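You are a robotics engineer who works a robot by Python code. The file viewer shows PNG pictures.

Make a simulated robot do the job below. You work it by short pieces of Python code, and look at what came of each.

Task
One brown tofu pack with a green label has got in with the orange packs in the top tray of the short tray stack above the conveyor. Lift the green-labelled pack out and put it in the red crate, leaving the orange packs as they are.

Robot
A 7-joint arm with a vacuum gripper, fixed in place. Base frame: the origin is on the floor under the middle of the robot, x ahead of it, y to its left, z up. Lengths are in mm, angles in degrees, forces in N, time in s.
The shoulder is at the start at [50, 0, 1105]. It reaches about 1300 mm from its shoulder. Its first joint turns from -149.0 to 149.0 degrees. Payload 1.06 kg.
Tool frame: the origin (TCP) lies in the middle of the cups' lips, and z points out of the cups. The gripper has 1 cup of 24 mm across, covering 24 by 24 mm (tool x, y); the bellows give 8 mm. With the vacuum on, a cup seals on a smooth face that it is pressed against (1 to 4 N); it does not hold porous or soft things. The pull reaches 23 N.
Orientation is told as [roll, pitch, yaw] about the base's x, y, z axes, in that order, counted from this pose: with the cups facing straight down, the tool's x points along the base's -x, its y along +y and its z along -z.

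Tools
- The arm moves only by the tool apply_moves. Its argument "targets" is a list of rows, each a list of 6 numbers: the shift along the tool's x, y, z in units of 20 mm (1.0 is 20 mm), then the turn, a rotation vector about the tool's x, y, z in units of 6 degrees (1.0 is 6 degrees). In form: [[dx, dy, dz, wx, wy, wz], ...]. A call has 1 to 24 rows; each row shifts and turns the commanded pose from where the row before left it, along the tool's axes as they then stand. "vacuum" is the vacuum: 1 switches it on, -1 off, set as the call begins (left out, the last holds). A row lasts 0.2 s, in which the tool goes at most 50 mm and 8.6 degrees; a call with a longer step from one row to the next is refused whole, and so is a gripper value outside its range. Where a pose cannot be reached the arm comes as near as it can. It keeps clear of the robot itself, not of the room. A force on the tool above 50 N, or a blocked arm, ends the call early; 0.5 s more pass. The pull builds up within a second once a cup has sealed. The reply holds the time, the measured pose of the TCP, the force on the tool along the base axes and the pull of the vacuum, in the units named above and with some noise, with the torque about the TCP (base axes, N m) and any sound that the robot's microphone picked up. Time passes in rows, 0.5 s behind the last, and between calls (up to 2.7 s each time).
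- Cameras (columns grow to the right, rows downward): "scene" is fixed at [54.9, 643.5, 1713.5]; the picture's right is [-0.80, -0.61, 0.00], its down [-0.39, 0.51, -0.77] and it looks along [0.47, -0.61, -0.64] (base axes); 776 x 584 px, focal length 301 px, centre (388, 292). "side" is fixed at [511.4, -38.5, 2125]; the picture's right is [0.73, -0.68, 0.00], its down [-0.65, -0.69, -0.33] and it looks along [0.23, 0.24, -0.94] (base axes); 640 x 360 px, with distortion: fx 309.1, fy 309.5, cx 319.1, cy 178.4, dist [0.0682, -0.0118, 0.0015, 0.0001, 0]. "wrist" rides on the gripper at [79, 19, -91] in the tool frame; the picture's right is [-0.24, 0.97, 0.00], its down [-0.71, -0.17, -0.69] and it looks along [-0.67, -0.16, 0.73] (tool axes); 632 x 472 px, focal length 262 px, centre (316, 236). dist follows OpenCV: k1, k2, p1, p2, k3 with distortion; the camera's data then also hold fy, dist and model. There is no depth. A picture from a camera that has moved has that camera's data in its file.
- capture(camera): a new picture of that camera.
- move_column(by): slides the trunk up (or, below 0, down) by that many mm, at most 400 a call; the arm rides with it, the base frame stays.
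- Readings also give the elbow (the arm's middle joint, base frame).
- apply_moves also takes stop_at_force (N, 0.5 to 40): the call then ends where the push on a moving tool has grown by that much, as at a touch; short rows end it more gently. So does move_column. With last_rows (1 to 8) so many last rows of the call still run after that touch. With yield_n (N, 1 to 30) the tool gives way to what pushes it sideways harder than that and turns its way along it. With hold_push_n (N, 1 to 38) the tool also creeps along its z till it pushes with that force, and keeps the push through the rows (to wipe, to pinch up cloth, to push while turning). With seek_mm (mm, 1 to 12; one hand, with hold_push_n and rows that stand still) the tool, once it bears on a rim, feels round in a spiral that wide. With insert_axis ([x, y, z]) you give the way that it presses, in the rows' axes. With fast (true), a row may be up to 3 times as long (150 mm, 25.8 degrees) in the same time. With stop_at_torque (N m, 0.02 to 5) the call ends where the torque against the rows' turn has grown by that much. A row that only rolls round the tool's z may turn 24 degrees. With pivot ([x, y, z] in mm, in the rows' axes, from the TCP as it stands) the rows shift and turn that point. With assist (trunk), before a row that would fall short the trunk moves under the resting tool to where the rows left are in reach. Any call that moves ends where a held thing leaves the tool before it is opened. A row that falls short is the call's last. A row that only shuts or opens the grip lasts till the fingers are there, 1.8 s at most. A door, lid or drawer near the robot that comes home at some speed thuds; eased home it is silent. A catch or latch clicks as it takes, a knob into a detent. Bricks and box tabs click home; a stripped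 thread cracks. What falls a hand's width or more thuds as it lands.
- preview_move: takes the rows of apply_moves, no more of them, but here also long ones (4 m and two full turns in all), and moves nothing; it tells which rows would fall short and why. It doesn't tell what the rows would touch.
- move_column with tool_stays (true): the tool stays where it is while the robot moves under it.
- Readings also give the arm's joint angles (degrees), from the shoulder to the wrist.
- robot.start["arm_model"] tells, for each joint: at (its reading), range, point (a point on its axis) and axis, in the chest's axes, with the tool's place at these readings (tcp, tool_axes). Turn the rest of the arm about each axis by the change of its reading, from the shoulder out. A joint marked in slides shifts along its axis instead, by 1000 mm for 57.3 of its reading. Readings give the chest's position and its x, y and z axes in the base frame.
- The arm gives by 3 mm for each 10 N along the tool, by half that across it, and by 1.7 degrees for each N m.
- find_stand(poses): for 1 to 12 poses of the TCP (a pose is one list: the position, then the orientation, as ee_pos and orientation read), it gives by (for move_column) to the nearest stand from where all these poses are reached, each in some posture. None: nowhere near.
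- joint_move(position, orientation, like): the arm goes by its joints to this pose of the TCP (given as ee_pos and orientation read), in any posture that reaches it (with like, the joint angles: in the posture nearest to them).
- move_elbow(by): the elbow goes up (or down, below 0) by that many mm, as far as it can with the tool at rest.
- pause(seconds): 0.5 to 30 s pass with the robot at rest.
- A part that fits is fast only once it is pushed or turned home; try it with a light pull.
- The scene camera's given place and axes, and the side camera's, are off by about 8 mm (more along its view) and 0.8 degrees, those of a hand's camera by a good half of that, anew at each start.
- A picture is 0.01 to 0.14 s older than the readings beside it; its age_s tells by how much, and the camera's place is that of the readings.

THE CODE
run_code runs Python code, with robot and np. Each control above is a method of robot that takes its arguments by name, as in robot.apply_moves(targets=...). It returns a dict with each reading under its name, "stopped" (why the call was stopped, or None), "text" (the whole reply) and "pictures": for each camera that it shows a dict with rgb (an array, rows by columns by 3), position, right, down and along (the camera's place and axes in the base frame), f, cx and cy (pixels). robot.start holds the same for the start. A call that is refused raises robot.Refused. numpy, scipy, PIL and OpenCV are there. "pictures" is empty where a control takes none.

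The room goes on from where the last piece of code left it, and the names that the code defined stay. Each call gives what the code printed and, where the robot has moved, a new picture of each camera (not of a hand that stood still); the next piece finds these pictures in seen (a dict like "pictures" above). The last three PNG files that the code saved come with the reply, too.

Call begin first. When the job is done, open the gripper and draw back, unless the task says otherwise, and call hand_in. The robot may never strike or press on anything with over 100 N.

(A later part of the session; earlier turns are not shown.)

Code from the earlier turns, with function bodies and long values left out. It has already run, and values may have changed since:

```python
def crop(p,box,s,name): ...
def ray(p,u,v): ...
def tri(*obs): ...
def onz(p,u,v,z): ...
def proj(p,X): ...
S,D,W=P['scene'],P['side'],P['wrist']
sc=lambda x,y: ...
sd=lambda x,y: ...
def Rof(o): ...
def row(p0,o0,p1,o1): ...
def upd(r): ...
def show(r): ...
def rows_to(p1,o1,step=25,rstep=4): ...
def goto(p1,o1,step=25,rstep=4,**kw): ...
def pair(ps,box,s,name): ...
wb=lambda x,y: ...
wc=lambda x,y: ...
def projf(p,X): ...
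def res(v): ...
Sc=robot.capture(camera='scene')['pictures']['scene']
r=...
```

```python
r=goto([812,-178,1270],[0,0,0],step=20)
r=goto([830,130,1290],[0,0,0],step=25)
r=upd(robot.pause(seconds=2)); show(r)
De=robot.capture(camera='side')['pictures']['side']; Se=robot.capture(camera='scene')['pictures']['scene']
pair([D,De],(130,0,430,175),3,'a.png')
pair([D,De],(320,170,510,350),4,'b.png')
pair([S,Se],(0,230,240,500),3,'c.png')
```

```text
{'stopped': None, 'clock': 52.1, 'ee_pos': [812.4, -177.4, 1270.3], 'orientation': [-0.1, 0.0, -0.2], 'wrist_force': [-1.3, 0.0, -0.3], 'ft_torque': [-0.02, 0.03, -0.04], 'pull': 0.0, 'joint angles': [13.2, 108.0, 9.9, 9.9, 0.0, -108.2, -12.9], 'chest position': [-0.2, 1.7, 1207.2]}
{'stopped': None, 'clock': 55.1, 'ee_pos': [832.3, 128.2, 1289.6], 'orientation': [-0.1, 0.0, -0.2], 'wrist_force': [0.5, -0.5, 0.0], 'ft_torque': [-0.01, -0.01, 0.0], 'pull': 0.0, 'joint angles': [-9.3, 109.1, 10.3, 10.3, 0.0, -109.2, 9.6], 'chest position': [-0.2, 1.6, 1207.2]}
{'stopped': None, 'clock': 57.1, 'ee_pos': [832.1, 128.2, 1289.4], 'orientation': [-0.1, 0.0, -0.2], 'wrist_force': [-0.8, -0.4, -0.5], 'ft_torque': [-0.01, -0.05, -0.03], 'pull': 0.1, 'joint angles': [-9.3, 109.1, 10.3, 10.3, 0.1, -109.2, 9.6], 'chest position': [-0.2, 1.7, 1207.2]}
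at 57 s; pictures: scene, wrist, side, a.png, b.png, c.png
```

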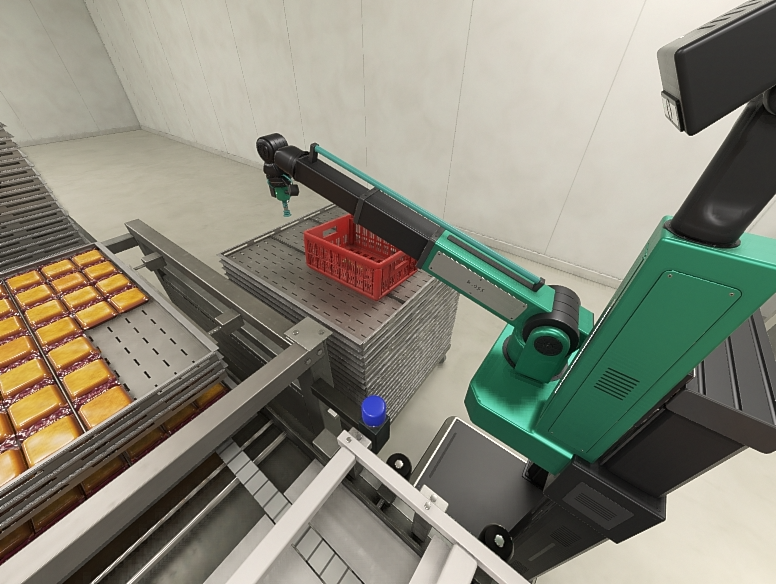

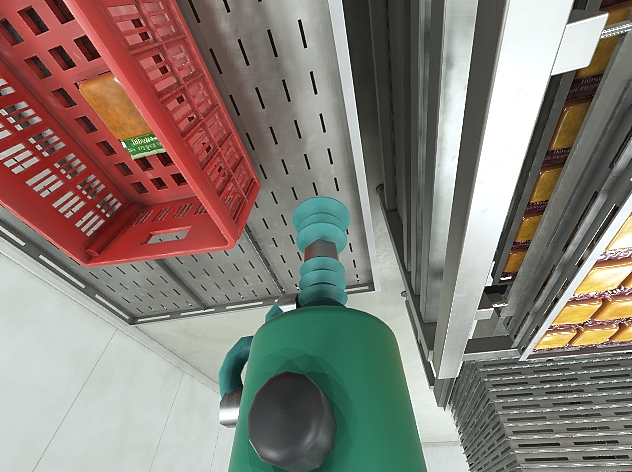

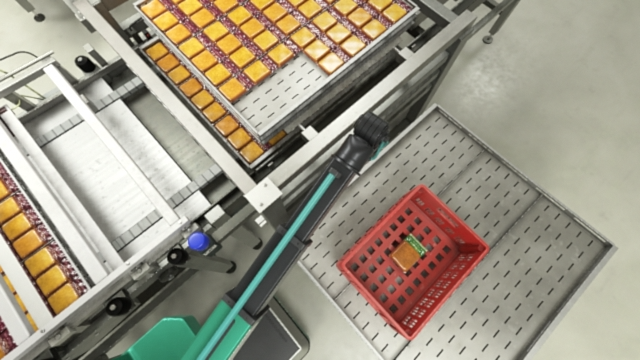

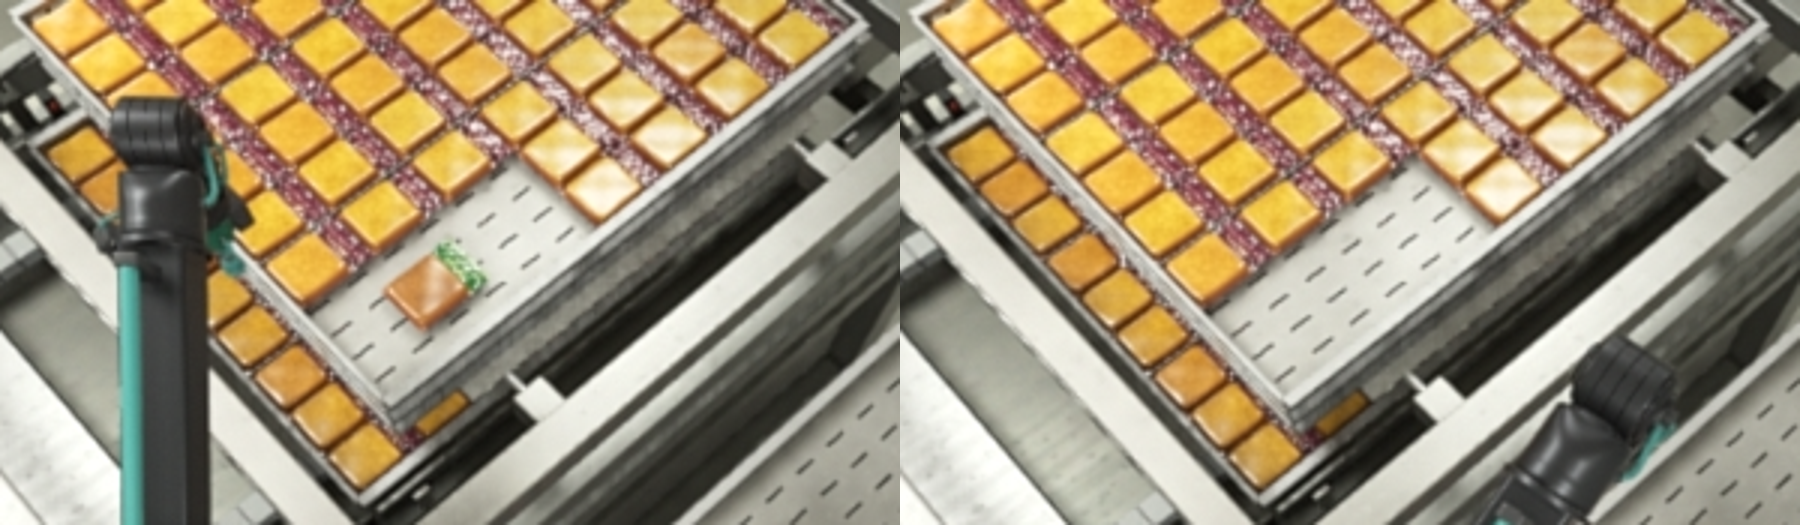

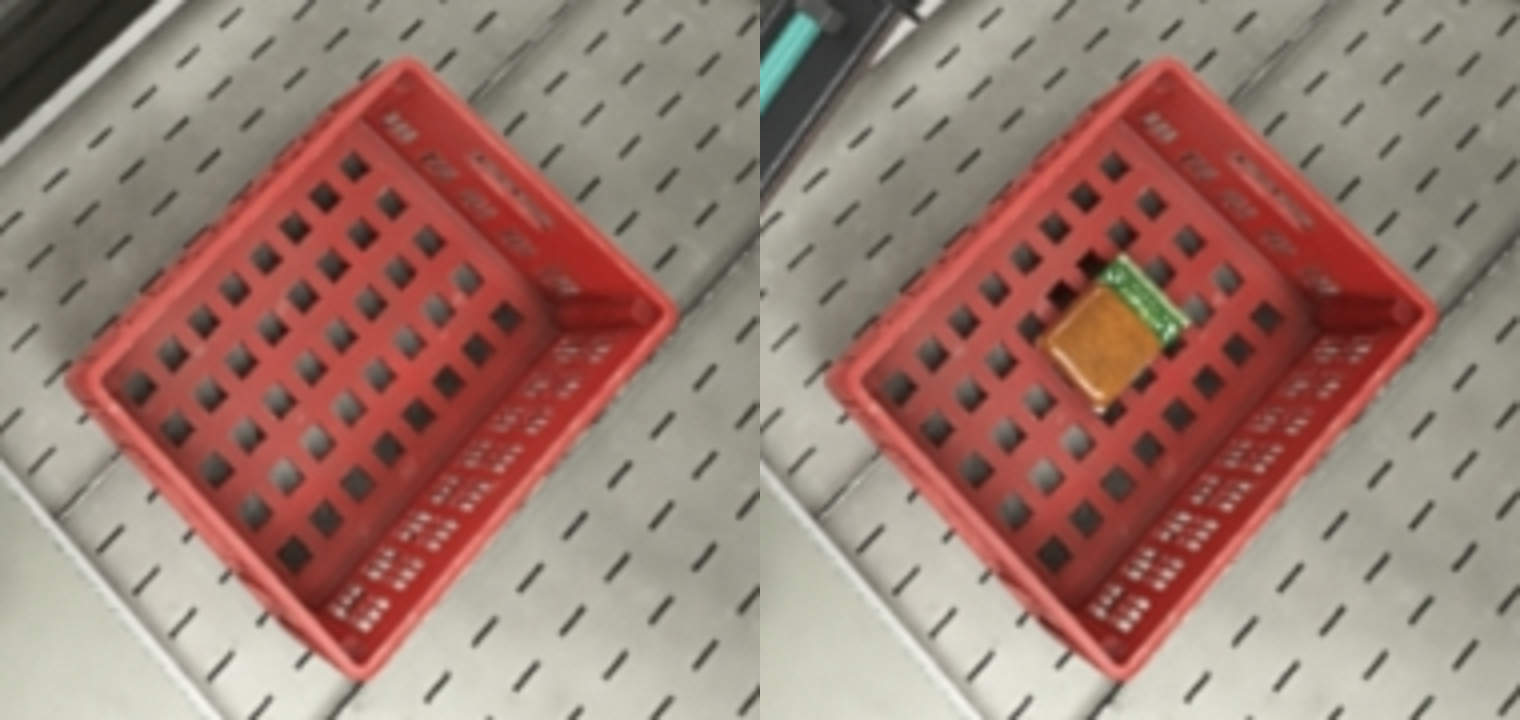

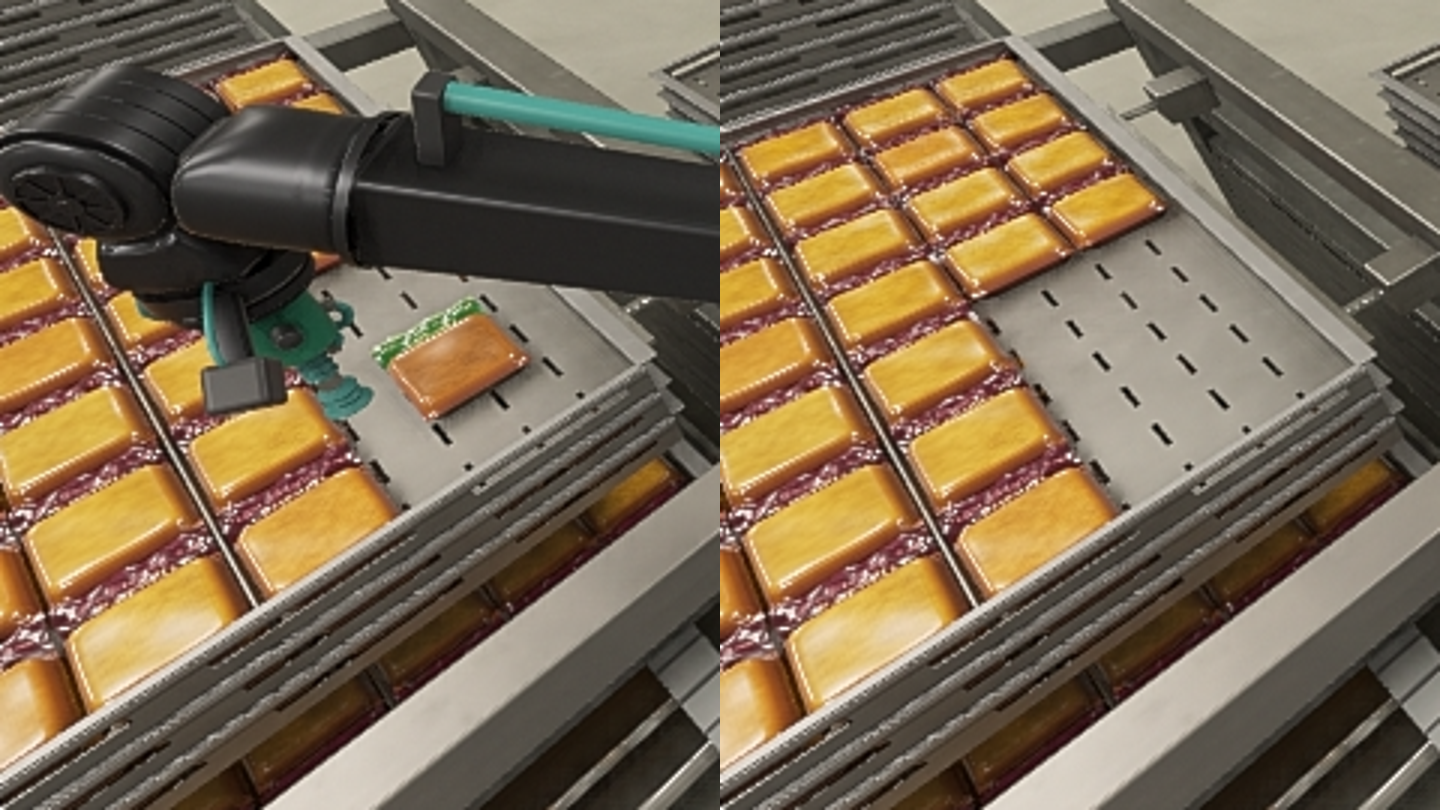

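Request:
hand_in()

```text
Handed in.
```

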